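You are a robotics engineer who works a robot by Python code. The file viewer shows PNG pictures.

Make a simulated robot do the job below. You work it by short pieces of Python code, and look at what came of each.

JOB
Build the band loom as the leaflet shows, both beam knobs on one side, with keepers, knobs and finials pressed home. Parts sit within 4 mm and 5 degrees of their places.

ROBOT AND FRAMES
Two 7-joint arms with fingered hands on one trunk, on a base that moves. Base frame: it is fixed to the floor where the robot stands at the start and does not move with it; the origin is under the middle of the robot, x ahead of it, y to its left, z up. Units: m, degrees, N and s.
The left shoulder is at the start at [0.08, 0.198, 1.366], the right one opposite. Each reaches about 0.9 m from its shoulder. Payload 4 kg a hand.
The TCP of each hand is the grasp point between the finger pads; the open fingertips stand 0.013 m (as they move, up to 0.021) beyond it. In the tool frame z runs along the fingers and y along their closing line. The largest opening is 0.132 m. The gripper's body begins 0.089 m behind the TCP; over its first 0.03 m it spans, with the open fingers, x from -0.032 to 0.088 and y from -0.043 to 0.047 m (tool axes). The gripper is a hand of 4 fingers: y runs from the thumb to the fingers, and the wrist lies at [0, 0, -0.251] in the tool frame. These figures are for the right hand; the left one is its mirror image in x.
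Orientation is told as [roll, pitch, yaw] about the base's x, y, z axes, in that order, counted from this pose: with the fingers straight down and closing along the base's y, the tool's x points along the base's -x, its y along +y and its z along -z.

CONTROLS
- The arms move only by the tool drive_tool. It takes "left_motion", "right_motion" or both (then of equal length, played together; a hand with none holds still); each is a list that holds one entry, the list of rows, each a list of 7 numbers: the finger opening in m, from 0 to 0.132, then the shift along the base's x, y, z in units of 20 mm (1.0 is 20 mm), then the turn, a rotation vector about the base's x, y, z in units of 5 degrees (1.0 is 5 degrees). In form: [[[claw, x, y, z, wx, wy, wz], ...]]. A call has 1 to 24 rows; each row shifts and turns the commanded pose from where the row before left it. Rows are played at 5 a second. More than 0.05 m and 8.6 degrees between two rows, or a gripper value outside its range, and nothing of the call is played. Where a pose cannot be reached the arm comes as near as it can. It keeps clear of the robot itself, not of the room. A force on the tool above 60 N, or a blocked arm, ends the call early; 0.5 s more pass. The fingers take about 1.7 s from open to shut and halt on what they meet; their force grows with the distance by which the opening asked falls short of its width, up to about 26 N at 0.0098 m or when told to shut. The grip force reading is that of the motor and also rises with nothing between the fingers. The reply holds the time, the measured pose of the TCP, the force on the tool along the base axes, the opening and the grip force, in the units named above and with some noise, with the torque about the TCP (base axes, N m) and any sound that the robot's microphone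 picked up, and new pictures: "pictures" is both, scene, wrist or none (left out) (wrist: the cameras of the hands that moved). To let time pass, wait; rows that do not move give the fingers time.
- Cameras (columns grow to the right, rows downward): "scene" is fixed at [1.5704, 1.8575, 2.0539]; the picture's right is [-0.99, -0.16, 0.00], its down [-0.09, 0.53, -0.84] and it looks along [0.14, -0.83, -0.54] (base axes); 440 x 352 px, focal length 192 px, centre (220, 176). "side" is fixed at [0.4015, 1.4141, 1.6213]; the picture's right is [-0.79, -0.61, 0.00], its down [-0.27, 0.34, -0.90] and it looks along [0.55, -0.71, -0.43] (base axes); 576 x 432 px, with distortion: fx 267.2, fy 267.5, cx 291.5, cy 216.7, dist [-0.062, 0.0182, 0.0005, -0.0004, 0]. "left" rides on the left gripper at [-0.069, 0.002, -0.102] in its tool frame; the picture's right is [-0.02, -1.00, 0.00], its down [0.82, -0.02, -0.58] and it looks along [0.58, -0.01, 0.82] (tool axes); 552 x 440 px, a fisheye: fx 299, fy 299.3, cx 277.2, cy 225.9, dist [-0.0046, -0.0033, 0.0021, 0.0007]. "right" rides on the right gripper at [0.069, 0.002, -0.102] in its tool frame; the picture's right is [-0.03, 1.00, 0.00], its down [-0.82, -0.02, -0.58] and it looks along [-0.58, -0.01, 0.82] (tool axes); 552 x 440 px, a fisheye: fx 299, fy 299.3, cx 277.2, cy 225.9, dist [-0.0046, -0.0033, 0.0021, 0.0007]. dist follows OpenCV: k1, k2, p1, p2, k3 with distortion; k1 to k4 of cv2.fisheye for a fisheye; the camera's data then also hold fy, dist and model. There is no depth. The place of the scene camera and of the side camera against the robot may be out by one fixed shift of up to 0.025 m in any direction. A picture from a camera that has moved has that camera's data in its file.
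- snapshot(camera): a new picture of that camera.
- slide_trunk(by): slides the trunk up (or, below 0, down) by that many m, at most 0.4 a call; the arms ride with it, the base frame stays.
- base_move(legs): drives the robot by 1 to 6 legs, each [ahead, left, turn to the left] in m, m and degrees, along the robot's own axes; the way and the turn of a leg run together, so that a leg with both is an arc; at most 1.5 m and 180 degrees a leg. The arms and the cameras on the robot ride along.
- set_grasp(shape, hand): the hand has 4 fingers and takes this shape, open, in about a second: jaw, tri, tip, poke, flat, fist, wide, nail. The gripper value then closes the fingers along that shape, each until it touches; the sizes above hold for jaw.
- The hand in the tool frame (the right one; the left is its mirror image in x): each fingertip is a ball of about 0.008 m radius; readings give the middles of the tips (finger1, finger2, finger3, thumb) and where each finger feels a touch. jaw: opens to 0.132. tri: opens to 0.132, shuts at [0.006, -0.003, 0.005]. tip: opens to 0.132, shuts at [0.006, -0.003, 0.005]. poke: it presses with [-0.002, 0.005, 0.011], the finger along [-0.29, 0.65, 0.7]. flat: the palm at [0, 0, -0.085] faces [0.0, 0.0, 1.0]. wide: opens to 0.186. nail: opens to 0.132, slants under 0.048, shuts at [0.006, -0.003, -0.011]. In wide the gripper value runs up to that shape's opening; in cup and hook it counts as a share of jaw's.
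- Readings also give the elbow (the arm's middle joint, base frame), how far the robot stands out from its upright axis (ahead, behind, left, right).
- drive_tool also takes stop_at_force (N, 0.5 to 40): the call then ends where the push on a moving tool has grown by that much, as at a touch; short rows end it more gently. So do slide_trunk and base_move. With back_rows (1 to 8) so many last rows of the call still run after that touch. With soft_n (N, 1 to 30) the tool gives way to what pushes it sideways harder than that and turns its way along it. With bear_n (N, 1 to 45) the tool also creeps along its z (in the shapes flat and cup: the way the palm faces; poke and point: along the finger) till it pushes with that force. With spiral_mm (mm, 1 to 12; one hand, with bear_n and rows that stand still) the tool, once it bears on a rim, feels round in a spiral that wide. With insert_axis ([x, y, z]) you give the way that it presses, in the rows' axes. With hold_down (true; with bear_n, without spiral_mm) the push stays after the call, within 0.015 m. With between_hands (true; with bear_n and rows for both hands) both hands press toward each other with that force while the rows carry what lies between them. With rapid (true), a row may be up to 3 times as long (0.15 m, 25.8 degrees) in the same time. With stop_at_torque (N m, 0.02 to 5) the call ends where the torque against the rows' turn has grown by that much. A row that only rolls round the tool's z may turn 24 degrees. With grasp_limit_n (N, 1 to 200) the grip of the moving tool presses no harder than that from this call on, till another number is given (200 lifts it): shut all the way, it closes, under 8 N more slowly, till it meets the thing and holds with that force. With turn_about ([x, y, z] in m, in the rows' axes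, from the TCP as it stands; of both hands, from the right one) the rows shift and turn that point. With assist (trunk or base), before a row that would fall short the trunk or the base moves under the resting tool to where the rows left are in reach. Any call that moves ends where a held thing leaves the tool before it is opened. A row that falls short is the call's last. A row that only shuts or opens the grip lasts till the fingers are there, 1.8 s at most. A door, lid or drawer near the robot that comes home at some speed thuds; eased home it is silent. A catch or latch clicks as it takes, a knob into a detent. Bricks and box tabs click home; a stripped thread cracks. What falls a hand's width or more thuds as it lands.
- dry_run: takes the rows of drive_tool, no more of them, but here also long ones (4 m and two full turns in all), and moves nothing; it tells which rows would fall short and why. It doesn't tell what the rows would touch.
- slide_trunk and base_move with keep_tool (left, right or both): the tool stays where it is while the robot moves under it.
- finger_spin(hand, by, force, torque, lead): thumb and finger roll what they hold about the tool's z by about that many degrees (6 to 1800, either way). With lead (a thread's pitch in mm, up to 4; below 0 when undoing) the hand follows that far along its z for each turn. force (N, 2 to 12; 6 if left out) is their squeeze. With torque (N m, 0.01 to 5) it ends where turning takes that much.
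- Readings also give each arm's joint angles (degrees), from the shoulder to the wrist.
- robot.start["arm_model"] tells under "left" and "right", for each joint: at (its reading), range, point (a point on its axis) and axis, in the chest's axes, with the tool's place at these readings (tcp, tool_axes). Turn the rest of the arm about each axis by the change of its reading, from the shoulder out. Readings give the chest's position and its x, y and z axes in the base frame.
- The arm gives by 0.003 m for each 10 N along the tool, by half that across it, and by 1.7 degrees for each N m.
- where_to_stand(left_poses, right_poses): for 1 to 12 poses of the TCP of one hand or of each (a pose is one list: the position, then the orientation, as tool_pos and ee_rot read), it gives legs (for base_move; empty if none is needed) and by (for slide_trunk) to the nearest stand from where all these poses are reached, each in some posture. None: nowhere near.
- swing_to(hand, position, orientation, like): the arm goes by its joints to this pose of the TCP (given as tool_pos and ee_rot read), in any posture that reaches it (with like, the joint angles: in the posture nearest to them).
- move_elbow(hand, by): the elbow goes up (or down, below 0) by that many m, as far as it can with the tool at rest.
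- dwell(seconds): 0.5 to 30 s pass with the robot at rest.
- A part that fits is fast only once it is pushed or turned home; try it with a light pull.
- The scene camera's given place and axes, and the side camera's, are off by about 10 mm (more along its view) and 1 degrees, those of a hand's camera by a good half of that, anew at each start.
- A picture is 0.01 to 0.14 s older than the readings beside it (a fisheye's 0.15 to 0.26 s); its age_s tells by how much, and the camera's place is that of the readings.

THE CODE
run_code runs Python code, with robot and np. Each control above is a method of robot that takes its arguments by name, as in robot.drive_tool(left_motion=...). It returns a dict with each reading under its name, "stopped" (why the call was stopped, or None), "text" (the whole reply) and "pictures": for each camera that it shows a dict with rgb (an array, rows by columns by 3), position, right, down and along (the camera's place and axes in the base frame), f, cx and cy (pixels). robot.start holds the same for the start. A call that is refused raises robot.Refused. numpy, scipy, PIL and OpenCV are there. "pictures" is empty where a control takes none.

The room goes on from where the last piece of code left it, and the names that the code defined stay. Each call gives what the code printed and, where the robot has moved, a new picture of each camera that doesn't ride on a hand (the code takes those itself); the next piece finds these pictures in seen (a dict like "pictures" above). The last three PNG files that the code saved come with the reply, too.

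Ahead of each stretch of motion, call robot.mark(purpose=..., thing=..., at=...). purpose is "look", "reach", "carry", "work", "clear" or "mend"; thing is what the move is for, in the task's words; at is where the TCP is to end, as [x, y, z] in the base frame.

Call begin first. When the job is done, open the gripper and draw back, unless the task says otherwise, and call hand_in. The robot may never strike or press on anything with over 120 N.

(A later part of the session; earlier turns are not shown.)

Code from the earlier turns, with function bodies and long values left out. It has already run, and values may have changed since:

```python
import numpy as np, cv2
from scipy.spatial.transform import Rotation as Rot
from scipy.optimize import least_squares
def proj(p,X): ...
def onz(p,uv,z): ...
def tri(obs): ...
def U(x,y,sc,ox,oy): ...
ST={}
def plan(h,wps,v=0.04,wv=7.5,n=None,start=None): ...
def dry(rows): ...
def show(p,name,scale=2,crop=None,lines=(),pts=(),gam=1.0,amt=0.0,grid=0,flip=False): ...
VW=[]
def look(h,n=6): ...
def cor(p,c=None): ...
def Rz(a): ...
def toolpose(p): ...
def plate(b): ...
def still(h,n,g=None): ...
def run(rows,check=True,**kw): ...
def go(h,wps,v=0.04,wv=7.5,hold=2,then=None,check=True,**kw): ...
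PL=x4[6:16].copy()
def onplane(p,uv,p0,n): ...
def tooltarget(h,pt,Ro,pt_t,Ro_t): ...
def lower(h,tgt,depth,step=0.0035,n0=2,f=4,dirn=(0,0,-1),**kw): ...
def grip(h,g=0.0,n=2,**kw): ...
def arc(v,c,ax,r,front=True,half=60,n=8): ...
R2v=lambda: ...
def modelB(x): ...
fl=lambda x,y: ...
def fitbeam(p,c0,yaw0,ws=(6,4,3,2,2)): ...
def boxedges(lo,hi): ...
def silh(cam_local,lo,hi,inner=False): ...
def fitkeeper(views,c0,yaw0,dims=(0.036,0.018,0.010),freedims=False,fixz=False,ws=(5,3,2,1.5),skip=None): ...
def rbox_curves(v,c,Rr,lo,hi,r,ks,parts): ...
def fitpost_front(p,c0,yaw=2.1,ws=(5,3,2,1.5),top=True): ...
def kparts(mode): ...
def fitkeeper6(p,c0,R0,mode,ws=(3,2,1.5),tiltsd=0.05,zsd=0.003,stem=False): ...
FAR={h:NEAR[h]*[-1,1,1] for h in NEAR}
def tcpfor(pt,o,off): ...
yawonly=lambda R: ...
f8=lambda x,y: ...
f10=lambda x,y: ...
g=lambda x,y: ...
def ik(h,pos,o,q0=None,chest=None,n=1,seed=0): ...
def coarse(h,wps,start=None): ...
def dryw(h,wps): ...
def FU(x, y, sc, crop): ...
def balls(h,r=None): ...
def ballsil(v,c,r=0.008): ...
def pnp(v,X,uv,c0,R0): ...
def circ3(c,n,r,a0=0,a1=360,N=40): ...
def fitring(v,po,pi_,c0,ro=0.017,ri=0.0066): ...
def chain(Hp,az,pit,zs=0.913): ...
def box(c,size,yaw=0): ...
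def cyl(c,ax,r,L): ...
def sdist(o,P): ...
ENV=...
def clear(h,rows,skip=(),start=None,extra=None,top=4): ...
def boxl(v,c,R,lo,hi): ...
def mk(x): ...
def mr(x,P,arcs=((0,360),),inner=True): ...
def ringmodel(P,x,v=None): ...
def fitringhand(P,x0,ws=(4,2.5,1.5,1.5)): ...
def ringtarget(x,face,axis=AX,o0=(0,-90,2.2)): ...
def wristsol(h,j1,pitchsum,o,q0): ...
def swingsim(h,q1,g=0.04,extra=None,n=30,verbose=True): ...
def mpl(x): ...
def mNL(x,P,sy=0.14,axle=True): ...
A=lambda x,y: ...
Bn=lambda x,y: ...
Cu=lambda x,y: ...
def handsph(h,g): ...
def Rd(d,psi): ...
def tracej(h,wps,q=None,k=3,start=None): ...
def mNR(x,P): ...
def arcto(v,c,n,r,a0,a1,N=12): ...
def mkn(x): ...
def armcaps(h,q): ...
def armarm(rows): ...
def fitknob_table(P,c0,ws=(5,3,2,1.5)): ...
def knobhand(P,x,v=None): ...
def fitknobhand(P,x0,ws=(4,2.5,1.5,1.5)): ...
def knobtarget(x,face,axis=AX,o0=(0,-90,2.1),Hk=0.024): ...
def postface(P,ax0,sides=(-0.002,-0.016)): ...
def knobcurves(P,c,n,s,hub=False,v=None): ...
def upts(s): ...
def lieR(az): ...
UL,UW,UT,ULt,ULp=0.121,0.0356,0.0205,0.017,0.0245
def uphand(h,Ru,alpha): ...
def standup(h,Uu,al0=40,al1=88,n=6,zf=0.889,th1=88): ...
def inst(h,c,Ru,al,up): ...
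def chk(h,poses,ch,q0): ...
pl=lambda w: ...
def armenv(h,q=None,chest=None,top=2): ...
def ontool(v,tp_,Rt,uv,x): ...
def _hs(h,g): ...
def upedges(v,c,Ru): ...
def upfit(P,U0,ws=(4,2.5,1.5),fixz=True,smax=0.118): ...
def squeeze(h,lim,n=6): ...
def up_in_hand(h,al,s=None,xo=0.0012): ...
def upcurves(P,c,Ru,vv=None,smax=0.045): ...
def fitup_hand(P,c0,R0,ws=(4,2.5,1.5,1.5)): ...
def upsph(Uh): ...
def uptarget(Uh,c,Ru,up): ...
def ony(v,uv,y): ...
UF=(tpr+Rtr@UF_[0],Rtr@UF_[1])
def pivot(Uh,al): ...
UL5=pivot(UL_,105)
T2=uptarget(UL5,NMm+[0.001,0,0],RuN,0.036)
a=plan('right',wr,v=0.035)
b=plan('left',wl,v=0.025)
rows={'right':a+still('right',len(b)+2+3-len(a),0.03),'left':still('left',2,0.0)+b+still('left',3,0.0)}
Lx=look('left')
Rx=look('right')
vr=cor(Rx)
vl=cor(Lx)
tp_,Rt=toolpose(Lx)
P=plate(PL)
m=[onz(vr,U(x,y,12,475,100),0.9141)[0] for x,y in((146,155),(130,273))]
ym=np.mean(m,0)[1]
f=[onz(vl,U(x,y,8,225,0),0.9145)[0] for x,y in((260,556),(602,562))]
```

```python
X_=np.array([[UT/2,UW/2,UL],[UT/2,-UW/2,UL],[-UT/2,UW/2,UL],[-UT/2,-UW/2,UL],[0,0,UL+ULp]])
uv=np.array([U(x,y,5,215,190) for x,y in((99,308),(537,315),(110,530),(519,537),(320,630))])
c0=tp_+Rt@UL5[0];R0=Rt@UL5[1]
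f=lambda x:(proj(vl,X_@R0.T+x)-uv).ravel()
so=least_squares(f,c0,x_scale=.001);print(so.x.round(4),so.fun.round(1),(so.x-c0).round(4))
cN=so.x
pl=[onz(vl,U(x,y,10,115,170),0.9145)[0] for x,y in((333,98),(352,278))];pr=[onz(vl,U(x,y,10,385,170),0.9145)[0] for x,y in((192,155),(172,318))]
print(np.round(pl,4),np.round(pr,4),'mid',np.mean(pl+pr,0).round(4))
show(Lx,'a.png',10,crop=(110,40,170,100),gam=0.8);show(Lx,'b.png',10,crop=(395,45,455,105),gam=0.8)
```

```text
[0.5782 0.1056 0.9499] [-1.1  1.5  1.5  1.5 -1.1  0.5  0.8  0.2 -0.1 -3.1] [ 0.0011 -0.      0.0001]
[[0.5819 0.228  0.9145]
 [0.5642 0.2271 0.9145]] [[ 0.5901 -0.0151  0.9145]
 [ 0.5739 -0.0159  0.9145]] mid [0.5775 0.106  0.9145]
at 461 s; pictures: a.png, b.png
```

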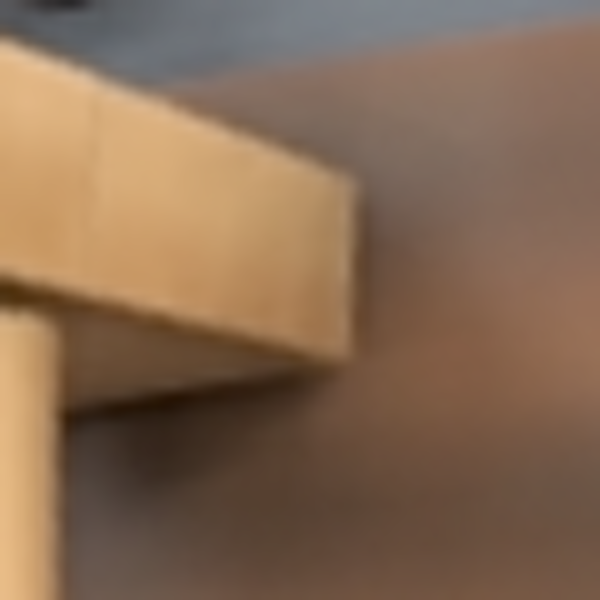

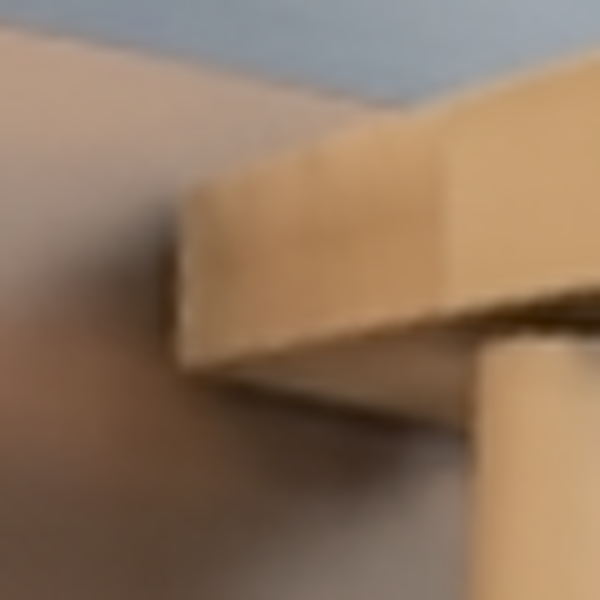

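```python
tg=(ST['left']['p']+[-0.0004,0.0005,-0.007],ST['left']['R'])
robot.mark(purpose='carry',thing='grooved upright',at=(tg[0]+[0,0,-0.027]).tolist())
z0=ST['left']['p'][2]
r=lower('left',tg,0.033,step=0.003,n0=2,f=4)
print('went down',z0-ST['left']['p'][2])
Rx=look('right');Lx=look('left');show(Rx,'a.png',12,crop=(475,100,552,175),gam=0.7,amt=0.5);show(Lx,'b.png',2,gam=0.8)
```

```text
t 463.0 stopped: stopped in row 6 (left hand): the force on the tool changed by as much as was asked; the commanded pose now lies on the row's line, as far along as the tool got
  left p [0.5967, 0.1063, 1.0476] rot [0.2, -15.0, 2.0] F [-0.1, 0.4, -1.2] T [0.0, -0.01, -0.03] w 0.008 gf 8.5 j [-27.1, -19.3, 67.6, 71.5, 121.8, 135.2, -114.6]
  > left_touch: [-, [0.0178, 0.0182, 0.0051], [0.0178, -0.0169, 0.0048], -]
  > left joints allow a turn about the tool's z of: [70.0, -310.0]
  > stops so far: 1
  > stopped in row 6 (left hand): the force on the tool changed by as much as was asked; the commanded pose now lies on the row's line, as far along as the tool got
  cam-tool left [0.5959 0.1068 1.0486] [  0.19 -15.15   2.04]
went down 0.013288999822463454
at 465 s; pictures: scene, side, a.png, b.png
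```

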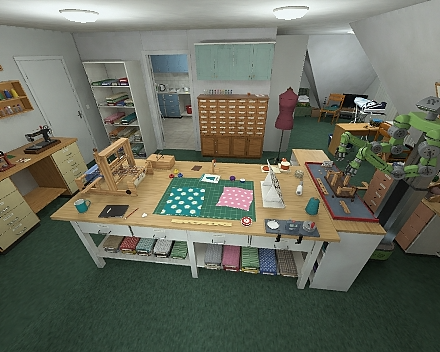

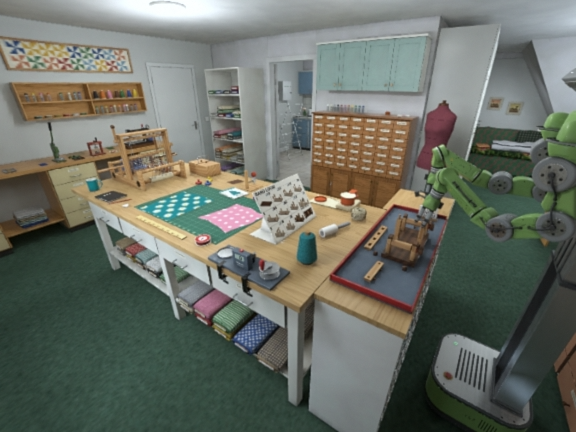

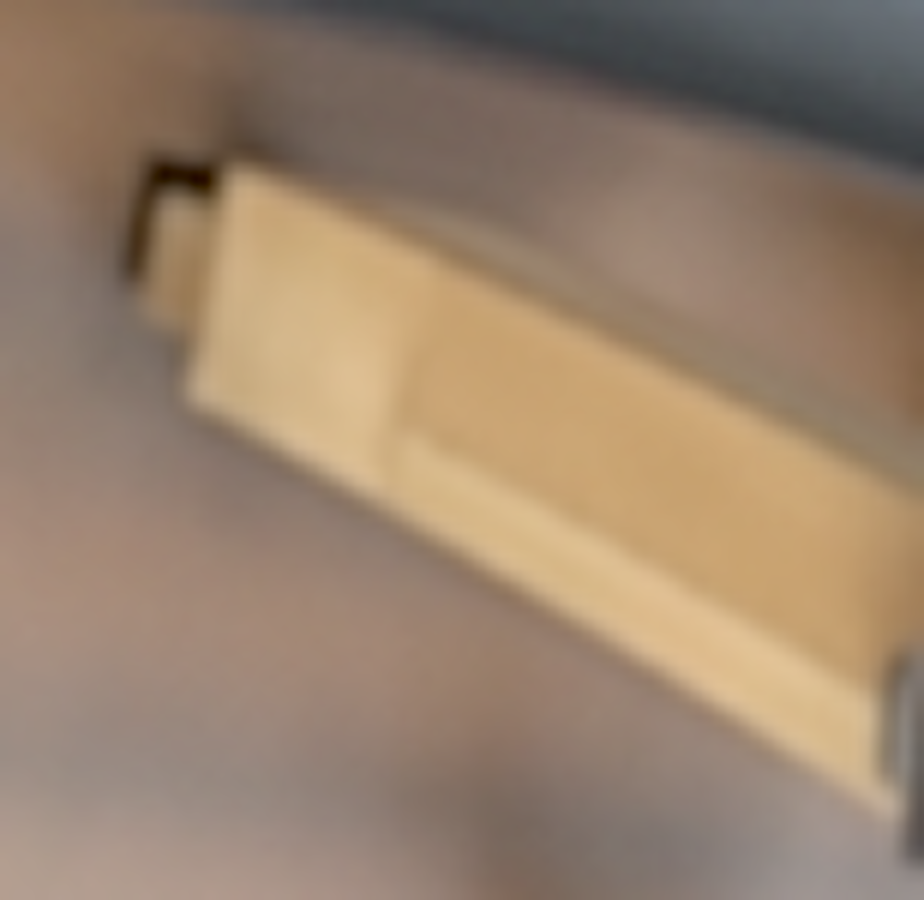

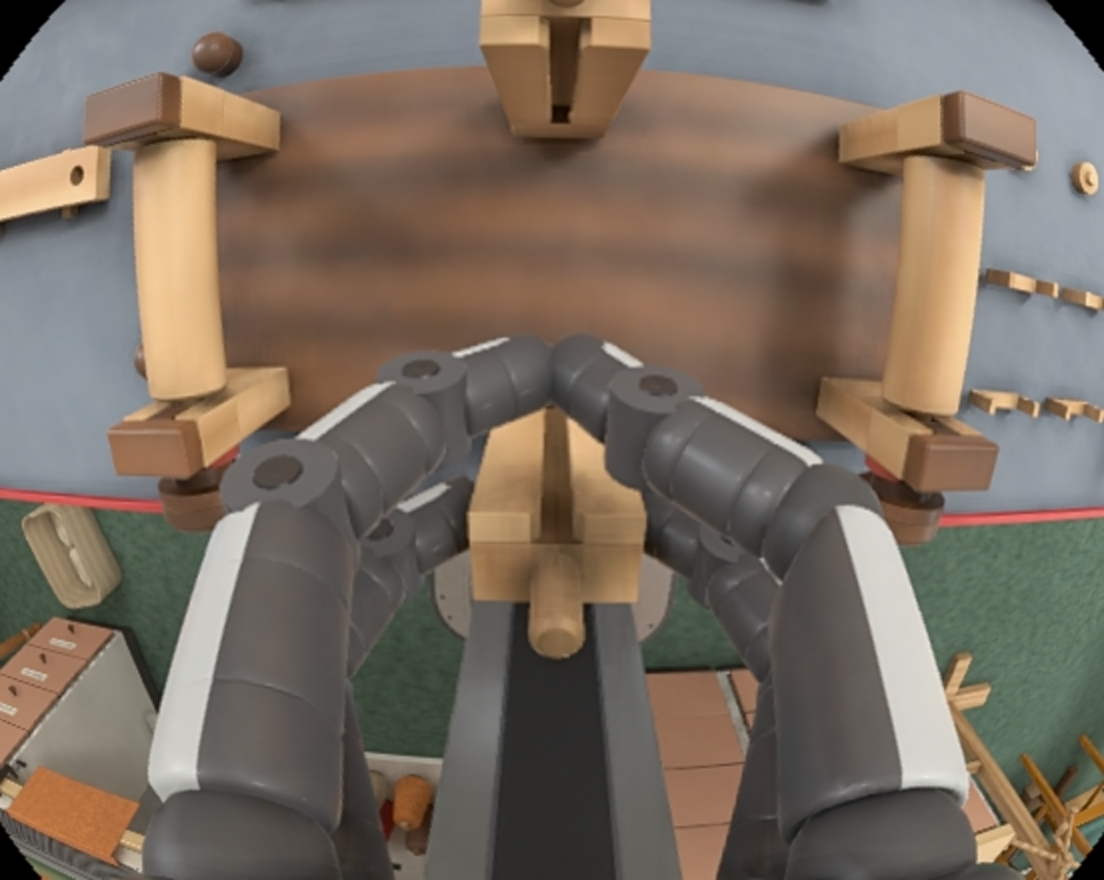

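```python
vr=cor(Rx)
m=[onz(vr,U(x,y,12,475,100),0.9141)[0] for x,y in((146,155),(124,272))];print('mortise -y end',np.round(m,4),np.mean(m,0).round(4));ym=np.mean(m,0)[1]
for nm,pts,yy in(('tenon',((162,186),(140,305)),ym),('shoulder',((226,158),(182,398)),ym-0.0058),('edge-x',((226,158),(600,332),(920,502)),ym-0.0058),('edge+x',((182,398),(600,640),(880,812)),ym-0.0058)):
    q=[ony(vr,U(x,y,12,475,100),yy) for x,y in pts];print(nm,np.round(q,4),np.mean(q,0).round(4))
vl=cor(Lx);tp_,Rt=toolpose(Lx)
show(Lx,'c.png',5,crop=(215,190,345,340),gam=0.8,lines=upedges(vl,tp_+Rt@UL5[0],Rt@UL5[1]))
print((tp_+Rt@(UL5[0]+UL5[1]@[0,0,-ULt])).round(4))
show(Rx,'a.png',24,crop=(480,105,510,140),gam=0.6,amt=0.8)
```

```text
mortise -y end [[0.5719 0.0931 0.9141]
 [0.5838 0.0936 0.9141]] [0.5779 0.0933 0.9141]
tenon [[0.5741 0.0933 0.9173]
 [0.5859 0.0933 0.9181]] [0.58   0.0933 0.9177]
shoulder [[0.5679 0.0875 0.9326]
 [0.5907 0.0875 0.9344]] [0.5793 0.0875 0.9335]
edge-x [[0.5679 0.0875 0.9326]
 [0.5667 0.0875 0.9852]
 [0.566  0.0875 1.023 ]] [0.5669 0.0875 0.9803]
edge+x [[0.5907 0.0875 0.9344]
 [0.5892 0.0875 0.9948]
 [0.5879 0.0875 1.0286]] [0.5893 0.0875 0.9859]
[0.5792 0.1068 0.9194]
at 465 s; pictures: c.png, a.png
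```

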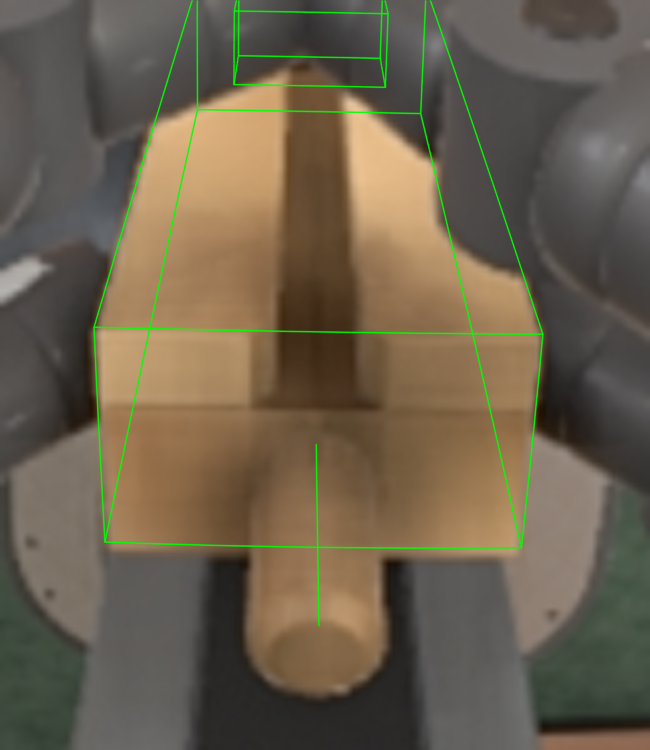

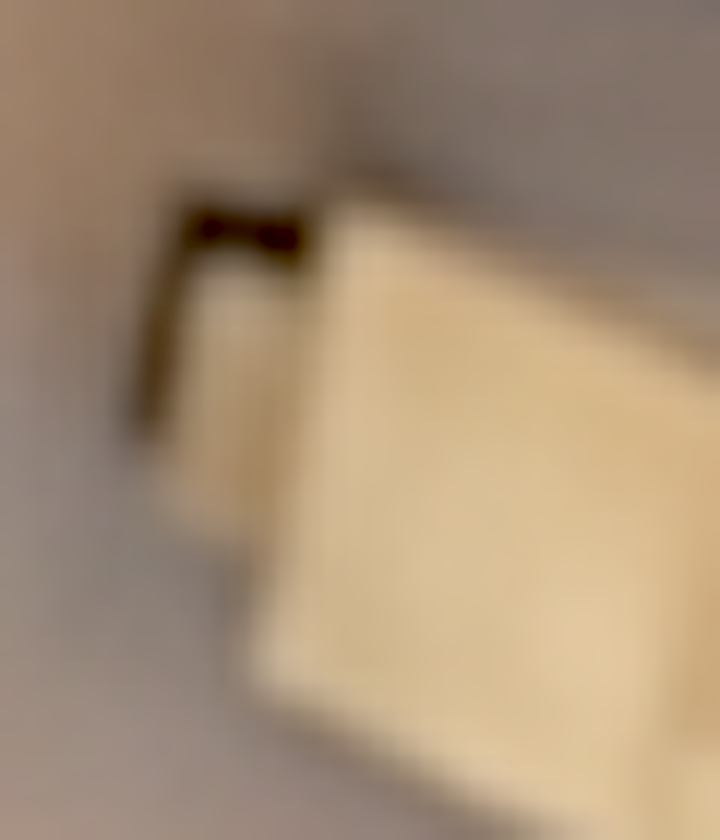

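```python
pin=ST['left']['p']+ST['left']['R']@FAR['left']
D=Rot.from_rotvec(np.radians([0,0.9,0])).as_matrix()
tg=tooltarget('left',pin,np.eye(3),pin+[0,-0.0003,0.0],D)
robot.mark(purpose='carry',thing='grooved upright',at=(tg[0]+[0,0,-0.02]).tolist())
z0=ST['left']['p'][2]
r=lower('left',tg,0.025,step=0.0025,n0=2,f=4)
print('went down',z0-ST['left']['p'][2])
Rx=look('right');Lx=look('left');show(Rx,'a.png',12,crop=(475,100,552,175),gam=0.7,amt=0.5);show(Lx,'b.png',2,gam=0.8)
```

```text
t 467.7 stopped: stopped in row 12 (left hand): the force on the tool changed by as much as was asked; the commanded pose now lies on the row's line, as far along as the tool got
  left p [0.5962, 0.1076, 1.0279] rot [0.1, -14.2, 2.0] F [0.8, -0.1, 2.2] T [-0.05, 0.02, 0.01] w 0.0081 gf 7.8 j [-26.8, -18.4, 64.2, 71.6, 124.4, 132.2, -112.4]
  > left_touch: [-, [0.0179, 0.0181, 0.0051], [0.0178, -0.0179, 0.0049], -]
  > left joints allow a turn about the tool's z of: [70.0, -310.0]
  > stops so far: 1
  > stopped in row 12 (left hand): the force on the tool changed by as much as was asked; the commanded pose now lies on the row's line, as far along as the tool got
  cam-tool left [0.5962 0.1074 1.0283] [  0.16 -14.14   2.14]
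went down 0.020383172490769708
at 469 s; pictures: scene, side, a.png, b.png
```

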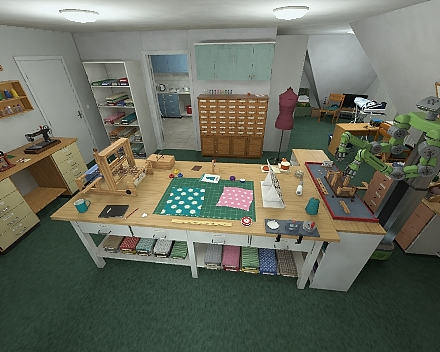

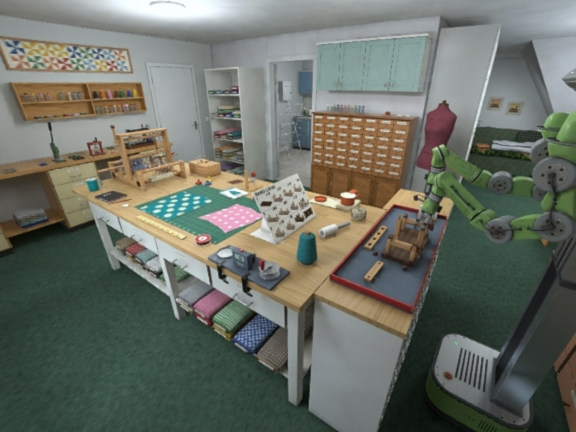

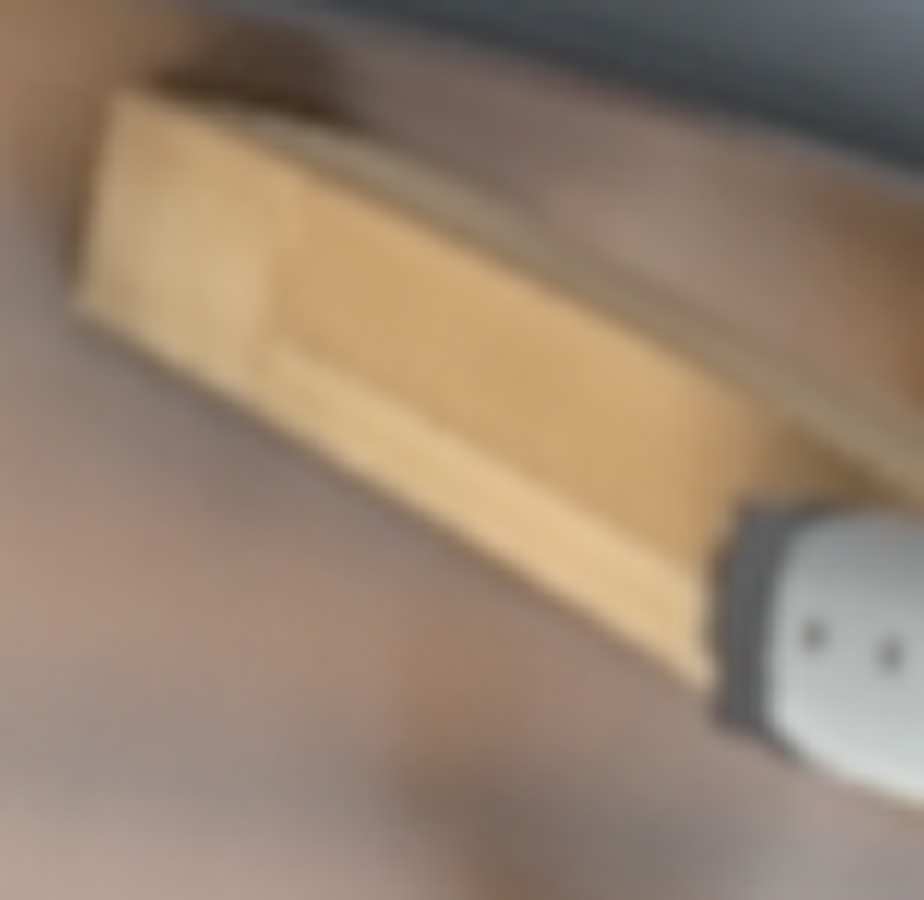

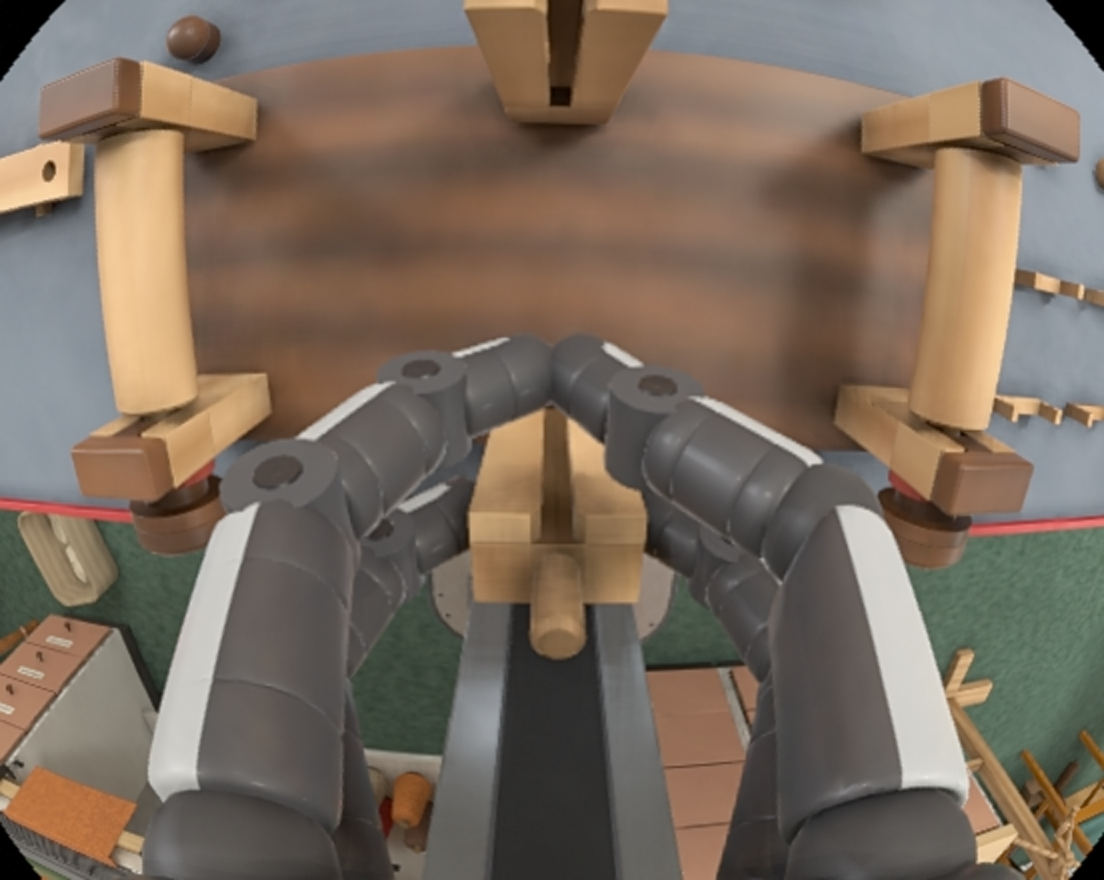

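```python
ENV['upN']=box([0.579,0.1065,0.9755],[UT,UW,UL],2.1);ENV['pinN']=cyl([0.579,0.1065,1.048],[0,0,1],0.005,0.025)
show(Rx,'a.png',6,crop=(70,75,165,225),gam=1.3,amt=0.5)
print(ENV['heddle'],ENV['holder'])
```

```text
('b', array([ 0.627 , -0.3075,  0.933 ]), array([0.0535, 0.004 , 0.044 ]), array([[ 0.9986, -0.0523,  0.    ],
       [ 0.0523,  0.9986,  0.    ],
       [ 0.    ,  0.    ,  1.    ]])) ('b', array([ 0.627 , -0.3075,  0.898 ]), array([0.0625, 0.012 , 0.01  ]), array([[ 0.9986, -0.0523,  0.    ],
       [ 0.0523,  0.9986,  0.    ],
       [ 0.    ,  0.    ,  1.    ]]))
at 469 s; pictures: a.png
```

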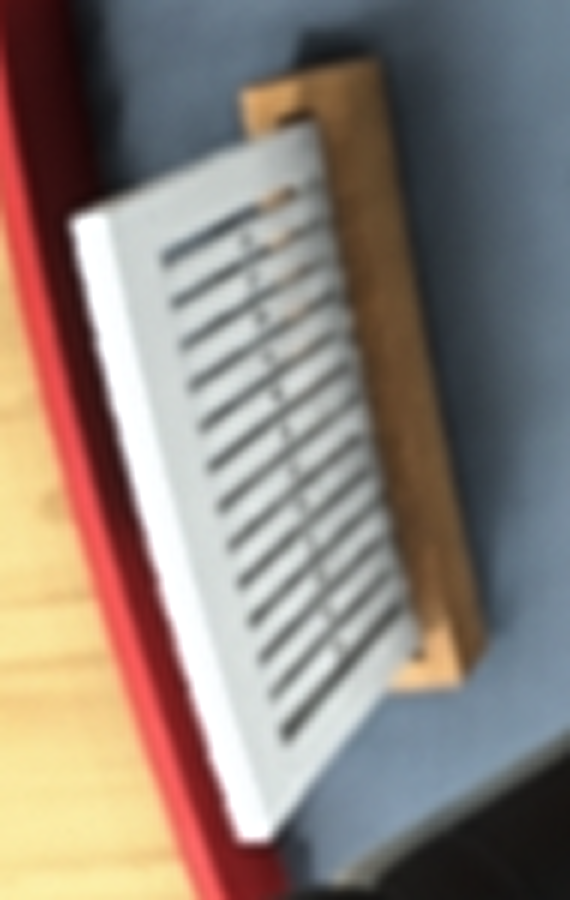

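```python
vr=cor(Rx);v24=cor(VW[24]);Rh2=Rx
print(tri([(vr,U(268,840,6,70,75)),(v24,U(262,880,5,0,120))]))
print(tri([(vr,U(287,742,6,70,75)),(v24,U(272,770,5,0,120))]))
print(tri([(vr,U(162,264,6,70,75)),(v24,U(10,188,5,0,120))]))
for z in (0.973,0.977):
    print(z,[onz(vr,U(x,y,6,70,75),z)[0].round(4) for x,y in((72,218),(105,212),(238,840),(268,840))])
n_=Rz(3.5)@[0,1,0];p0=np.array([0.627,-0.3045,0.95])
print([onplane(vr,U(x,y,6,70,75),p0,n_)[0].round(4) for x,y in((105,212),(268,840),(318,120),(420,645),(162,264),(287,742),(247,240),(340,650))])
```

```text
(array([ 0.6849, -0.3102,  0.9653]), [array([-0.3, -0.3]), array([0.4, 0.4])])
(array([ 0.671 , -0.3062,  0.9564]), [array([0.1, 0.1]), array([-0.2, -0.2])])
(array([ 0.585 , -0.3111,  0.955 ]), [array([-0.1, -0.4]), array([0.2, 0.5])])
0.973 [array([ 0.5725, -0.314 ,  0.973 ]), array([ 0.5724, -0.3076,  0.973 ]), array([ 0.6804, -0.3108,  0.973 ]), array([ 0.6803, -0.3046,  0.973 ])]
0.977 [array([ 0.5718, -0.311 ,  0.977 ]), array([ 0.5718, -0.3048,  0.977 ]), array([ 0.6778, -0.3079,  0.977 ]), array([ 0.6778, -0.3017,  0.977 ])]
[array([ 0.5725, -0.3078,  0.9727]), array([ 0.6775, -0.3014,  0.9775]), array([ 0.5733, -0.3078,  0.9019]), array([ 0.6766, -0.3015,  0.9081]), array([ 0.5841, -0.3071,  0.9608]), array([ 0.6674, -0.302 ,  0.9627]), array([ 0.5876, -0.3069,  0.9344]), array([ 0.6628, -0.3023,  0.9375])]
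at 469 s; pictures: none, as the robot has not moved
```

```python
p0=ST['left']['p'];R0=ST['left']['R']
wl=[(p0+[-0.012,0,0.055],R0,0.05),([0.60,0.22,1.13],[0,-8,35],0.05),([0.66,0.37,1.13],[0,0,88],0.05)]
wr=[([0.622,-0.29,1.06],[0,0,2.5],0.03),([0.627,-0.309,1.025],[0,0,2.5],0.03)]
b=plan('left',wl,v=0.035,start=(p0,R0,0.05));a=plan('right',wr,v=0.025)
rl=still('left',2,0.05)+b+still('left',2,0.05);rr=a+still('right',len(rl)-len(a),0.03)
rows={'left':rl,'right':rr};print(len(rl),dry(rows));clear('left',rl);clear('right',rr);armarm(rows);tracej('left',wl);tracej('right',wr)
```

```text
20 every row is in reach
   clear upN 6.0 mm row 2 [0.018, -0.033, 0.005]
   clear pinN 19.0 mm row 2 [0.018, -0.033, 0.005]
   clear upF 63.3 mm row 0 [-0.018, -0.033, 0.005]
   clear NR 71.7 mm row 0 [0.018, -0.05, -0.022]
   clear heddle 37.8 mm row 9 [-0.018, 0.023, 0.005]
   clear NR 102.1 mm row 0 [0.018, 0.023, 0.005]
   clear rimright 102.2 mm row 9 [0.018, -0.023, 0.005]
   clear holder 103.9 mm row 9 [-0.018, 0.023, 0.005]
arm-arm mm [163, 191, 224, 257, 269, 273, 272, 273, 278, 278]
[0.584 0.107 1.083] 0.0 [ -27.  -22.   77.   69.  116.  143. -120.] elbow [0.28 0.23 1.19]
[0.6  0.22 1.13] 0.0 [ -11.  -22.   94.   50.  103.  160. -118.] elbow [0.3  0.25 1.24]
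[0.66 0.37 1.13] 0.0 [ 12.   7.  78.  33. 106. 164. -88.] elbow [0.38 0.31 1.27]
[ 0.622 -0.29   1.06 ] 0.0 [ 22.  -4.  80.  35. 124. 142.  10.] elbow [ 0.34 -0.18  1.24]
[ 0.627 -0.309  1.025] 0.0 [ 24.  -1.  71.  36. 129. 135.  14.] elbow [ 0.35 -0.19  1.22]
at 471 s; pictures: scene, side
```

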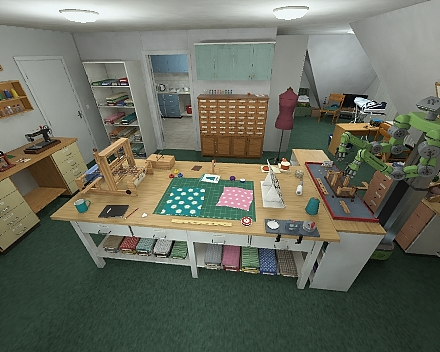

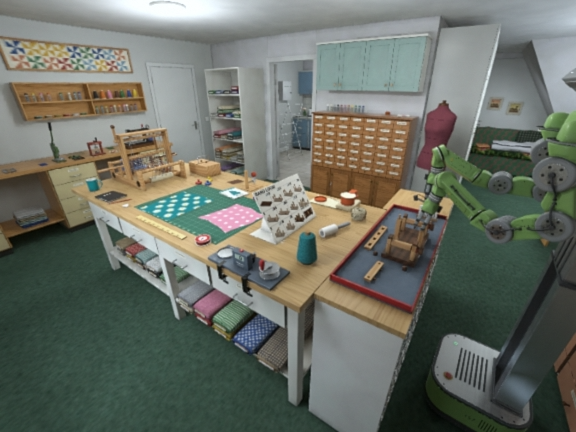

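```python
wl[-1]=([0.67,0.37,1.11],[0,0,88],0.05);wl[1]=([0.60,0.22,1.12],[0,-8,35],0.05)
b=plan('left',wl,v=0.035,start=(p0,R0,0.05))
rl=still('left',3,0.05)+b+still('left',2,0.05);rr=still('right',1,0.03)+a;rr+=still('right',len(rl)-len(rr),0.03)
robot.mark(purpose='reach',thing='heddle',at=[0.627,-0.309,1.025])
r=run({'left':rl,'right':rr})
Lx=look('left');Rx=look('right');show(Lx,'a.png',2,gam=0.8);show(Rx,'b.png',2,gam=1.0)
```

```text
t 476.6 stopped: None
  left p [0.6692, 0.3696, 1.109] rot [-0.3, 0.2, 87.8] F [0.0, -0.4, -0.3] T [0.04, -0.01, 0.01] w 0.05 gf 0.0 j [11.3, 7.0, 73.0, 35.7, 114.2, 155.0, -79.7]
  right p [0.6299, -0.3096, 1.0242] rot [0.0, 0.1, 2.5] F [0.9, 0.4, -0.1] T [-0.01, -0.01, 0.05] w 0.0293 gf 0.1 j [23.7, 0.0, 66.9, 40.3, 128.5, 136.6, 12.4]
  > left_mean force: [0.84, -0.1, -0.24]
  > right_mean force: [-0.06, 0.05, 0.14]
  > left joints allow a turn about the tool's z of: [110.0, -260.0]
  > right joints allow a turn about the tool's z of: [180.0, -190.0]
  > stops so far: 1
  cam-tool left [0.6703 0.37   1.11  ] [-0.17  0.1  87.84]
  cam-tool right [ 0.6273 -0.309   1.0238] [-0.02  0.04  2.43]
at 477 s; pictures: scene, side, a.png, b.png
```

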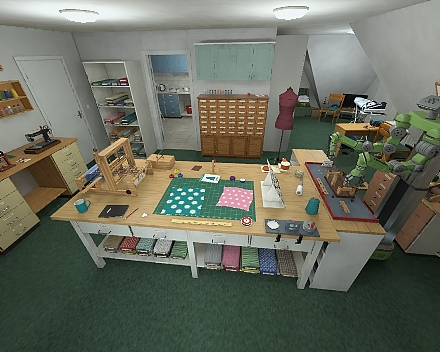

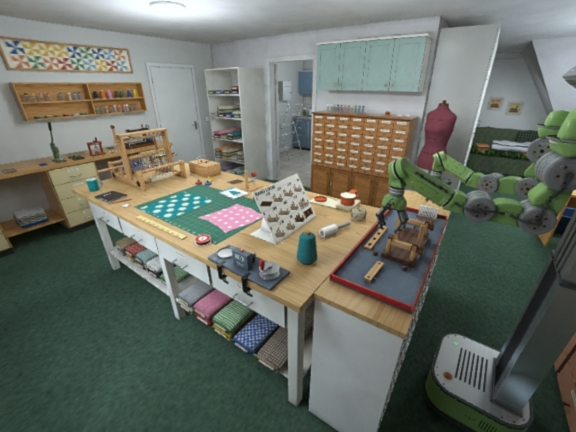

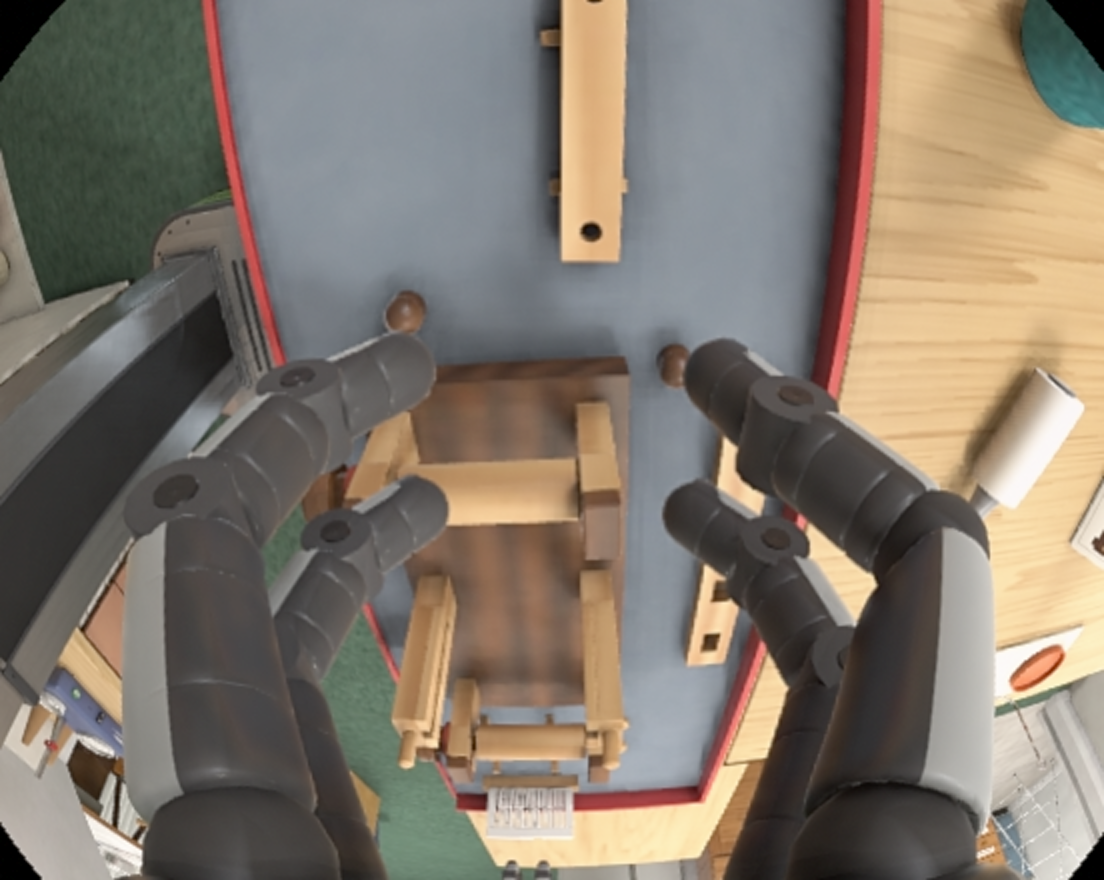

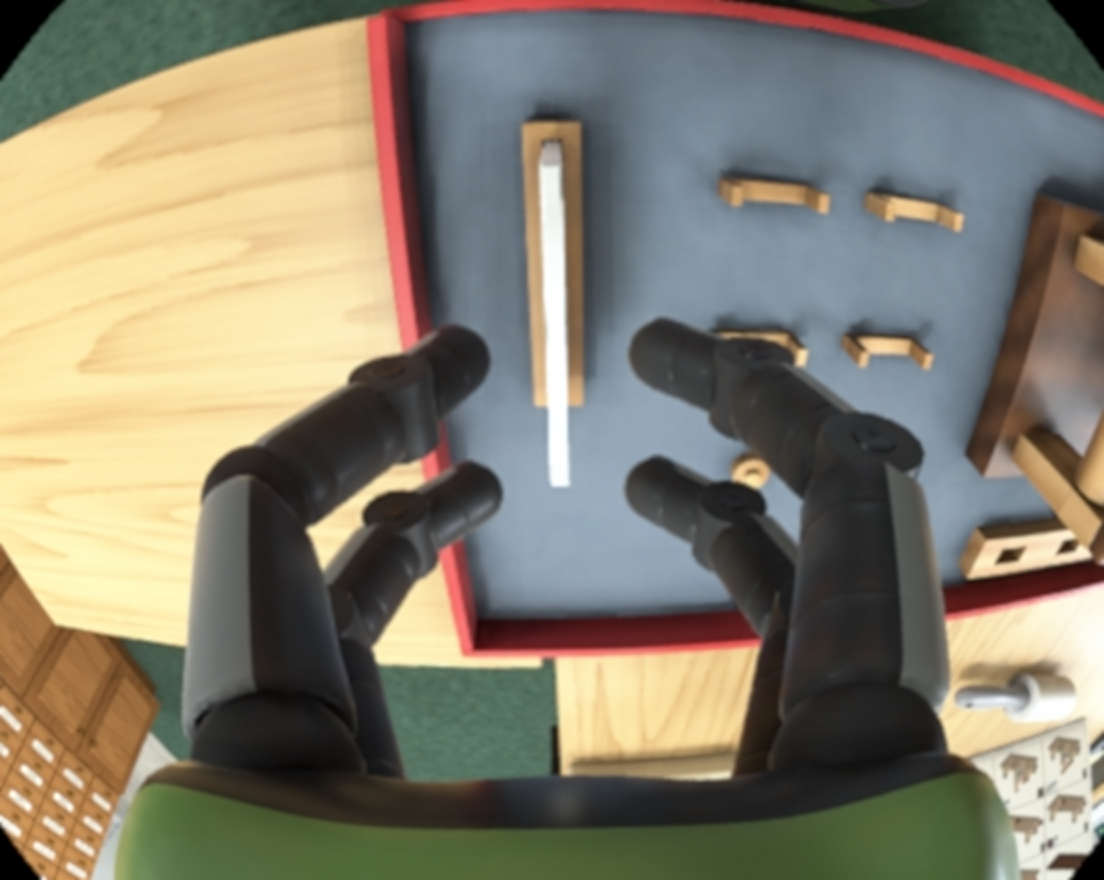

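```python
Rh3=Rx;Lw=Lx
show(Rx,'a.png',12,crop=(255,55,300,100),gam=1.5,amt=0.5);show(Rx,'b.png',12,crop=(255,215,300,255),gam=1.5,amt=0.5)
```

```text
at 477 s; pictures: a.png, b.png
```

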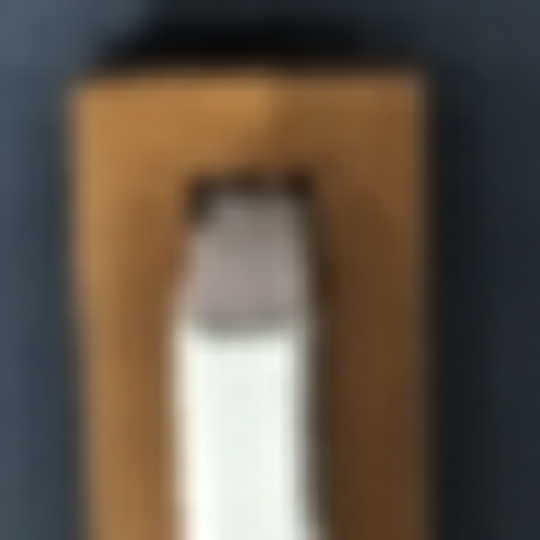

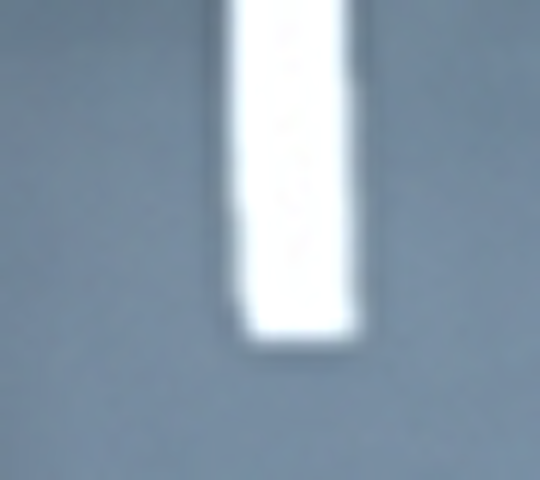

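```python
v3=cor(Rh3);v2=cor(Rh2)
A=tri([(v3,U(241,325,12,255,55)),(v2,U(88,215,6,70,75))]);B=tri([(v3,U(302,342,12,255,215)),(v2,U(253,841,6,70,75))]);print(A,B)
for z in(0.972,0.974,0.976):
    a_=onz(v3,U(241,325,12,255,55),z)[0];b_=onz(v3,U(302,342,12,255,215),z)[0];print(z,a_.round(4),b_.round(4),np.linalg.norm(b_-a_).round(4),np.degrees(np.arctan2(*(b_-a_)[1::-1])).round(2),'t',np.linalg.norm(onz(v3,U(175,325,12,255,55),z)-onz(v3,U(308,325,12,255,55),z)).round(4))
print(onz(v3,U(255,188,12,255,55),0.905))
```

```text
(array([ 0.5726, -0.3122,  0.9713]), [array([-0. ,  0.1]), array([-0. , -0.1])]) (array([ 0.6804, -0.308 ,  0.972 ]), [array([-0.2,  0.9]), array([ 0.1, -0.6])])
0.972 [ 0.5725 -0.3122  0.972 ] [ 0.6797 -0.308   0.972 ] 0.1073 2.25 t 0.0059
0.974 [ 0.5722 -0.3122  0.974 ] [ 0.6781 -0.308   0.974 ] 0.106 2.25 t 0.0058
0.976 [ 0.572  -0.3121  0.976 ] [ 0.6766 -0.308   0.976 ] 0.1047 2.25 t 0.0057
[[ 0.5715 -0.3118  0.905 ]]
at 477 s; pictures: none, as the robot has not moved
```

```python
Hc=np.array([0.626,-0.3101,0.9725])
tg=Hc+[0,0,-0.0062+0.0047]
robot.mark(purpose='reach',thing='heddle',at=tg.tolist())
r=go('right',[(tg+[0,0,0.02],[0,0,2.25],0.022),(tg,[0,0,2.25],0.02)],v=0.018,hold=2)
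Rx=look('right');show(Rx,'a.png',2);print(balls('right'))
```

```text
t 478.2 stopped: None
  right p [0.6268, -0.3096, 0.9722] rot [0.0, 0.1, 2.5] F [0.0, 0.0, 0.9] T [0.0, -0.01, -0.03] w 0.0197 gf 0.1 j [23.8, 1.0, 57.5, 43.4, 134.7, 127.4, 18.5]
  > left_mean force: [0.09, -0.13, 0.19]
  > right_mean force: [-0.38, -0.02, -0.42]
  > right joints allow a turn about the tool's z of: [160.0, -200.0]
  > stops so far: 1
  cam-tool right [ 0.6276 -0.3101  0.9726] [-0.01  0.06  2.49]
[[ 0.6092 -0.2939  0.9675]
 [ 0.6452 -0.2911  0.9674]
 [ 0.647  -0.3274  0.9673]
 [ 0.611  -0.329   0.9673]]
at 478 s; pictures: scene, side, a.png
```

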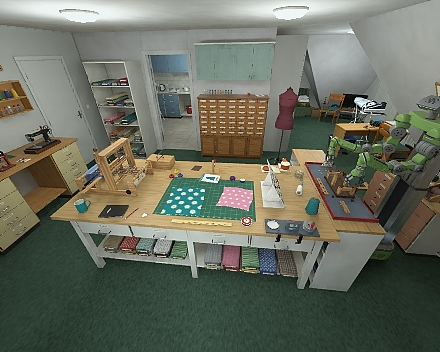

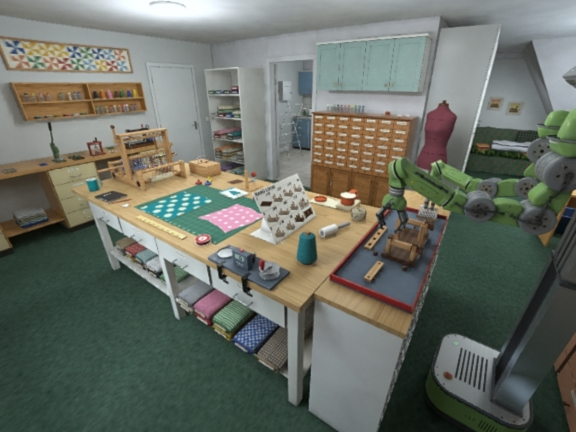

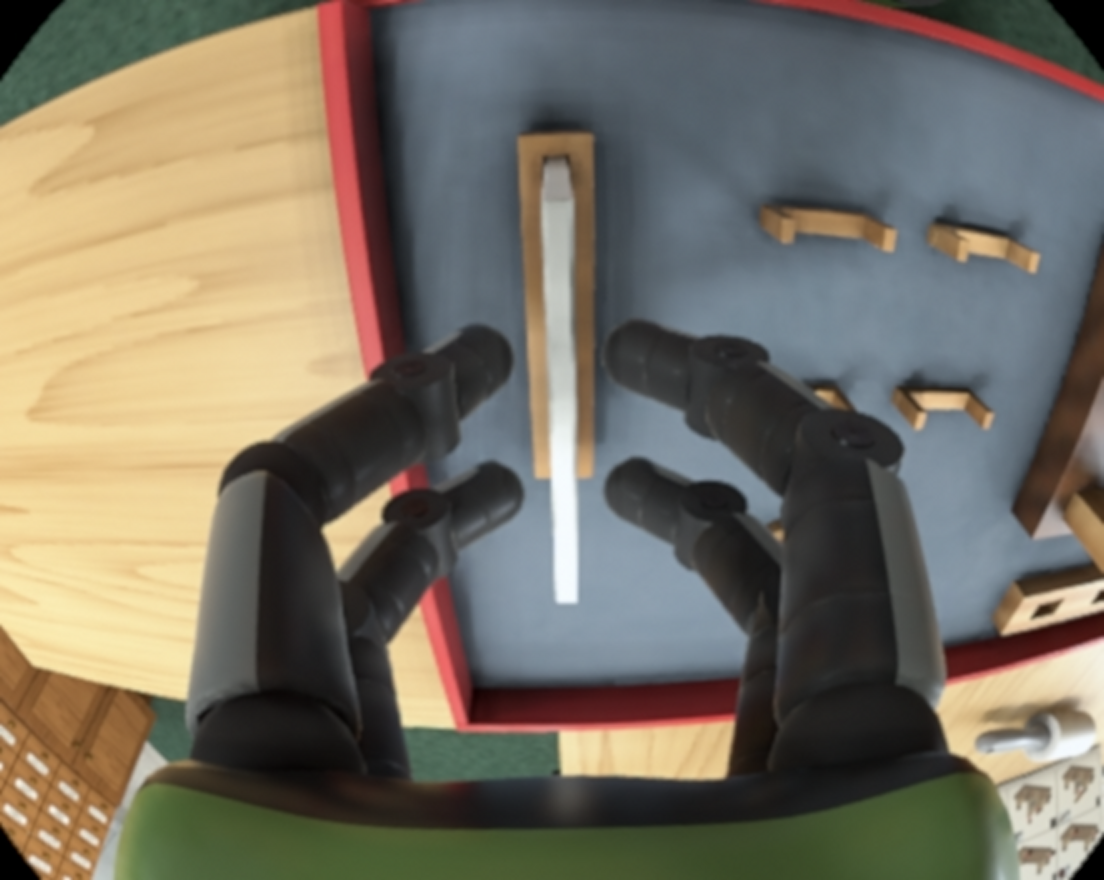

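```python
v4=cor(Rx);Rh4=Rx
B4=U(566,603,2,0,0);A4=U(557.5,201,2,0,0)
for z in(0.970,0.972,0.974):
    a_=onz(v4,A4,z)[0];b_=onz(v4,B4,z)[0];print(z,a_.round(4),b_.round(4),np.linalg.norm(b_-a_).round(4))
print(tri([(v4,B4),(v3,U(302,342,12,255,215))]))
```

```text
0.97 [ 0.5743 -0.3115  0.97  ] [ 0.6846 -0.3076  0.97  ] 0.1104
0.972 [ 0.5739 -0.3115  0.972 ] [ 0.6823 -0.3076  0.972 ] 0.1085
0.974 [ 0.5736 -0.3115  0.974 ] [ 0.68   -0.3077  0.974 ] 0.1065
(array([ 0.6741, -0.308 ,  0.9792]), [array([-0.1, -0. ]), array([0.1, 0. ])])
at 478 s; pictures: none, as the robot has not moved
```

```python
r=squeeze('right',10,n=3)
Rx=look('right');show(Rx,'a.png',3,crop=(190,50,370,320))
```

```text
t 479.8 stopped: None
  right p [0.6268, -0.3096, 0.9723] rot [0.0, 0.2, 2.5] F [-0.1, -0.5, -0.2] T [-0.01, 0.09, -0.03] w 0.0007 gf 9.8 j [23.8, 1.1, 57.5, 43.3, 134.6, 127.4, 18.5]
  > left_mean force: [0.27, -0.01, -0.11]
  > right_mean force: [-0.12, -0.03, 0.62]
  > right_touch: [[0.0177, 0.0037, 0.0051], [-0.0185, 0.0038, 0.0056], [-0.0177, -0.0012, 0.0055], [0.0183, -0.002, 0.0043]]
  > right joints allow a turn about the tool's z of: [160.0, -200.0]
  > stops so far: 1
  cam-tool right [ 0.6276 -0.31    0.9726] [-0.01  0.13  2.49]
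[[0.0185, 0.0093, 0.0051], [-0.0178, 0.0091, 0.005], [-0.0177, -0.0075, 0.0047], [0.0182, -0.0085, 0.0052]] [[0.0177, 0.0037, 0.0051], [-0.0185, 0.0038, 0.0056], [-0.0177, -0.0012, 0.0055], [0.0183, -0.002, 0.0043]]
at 480 s; pictures: scene, side, a.png
```

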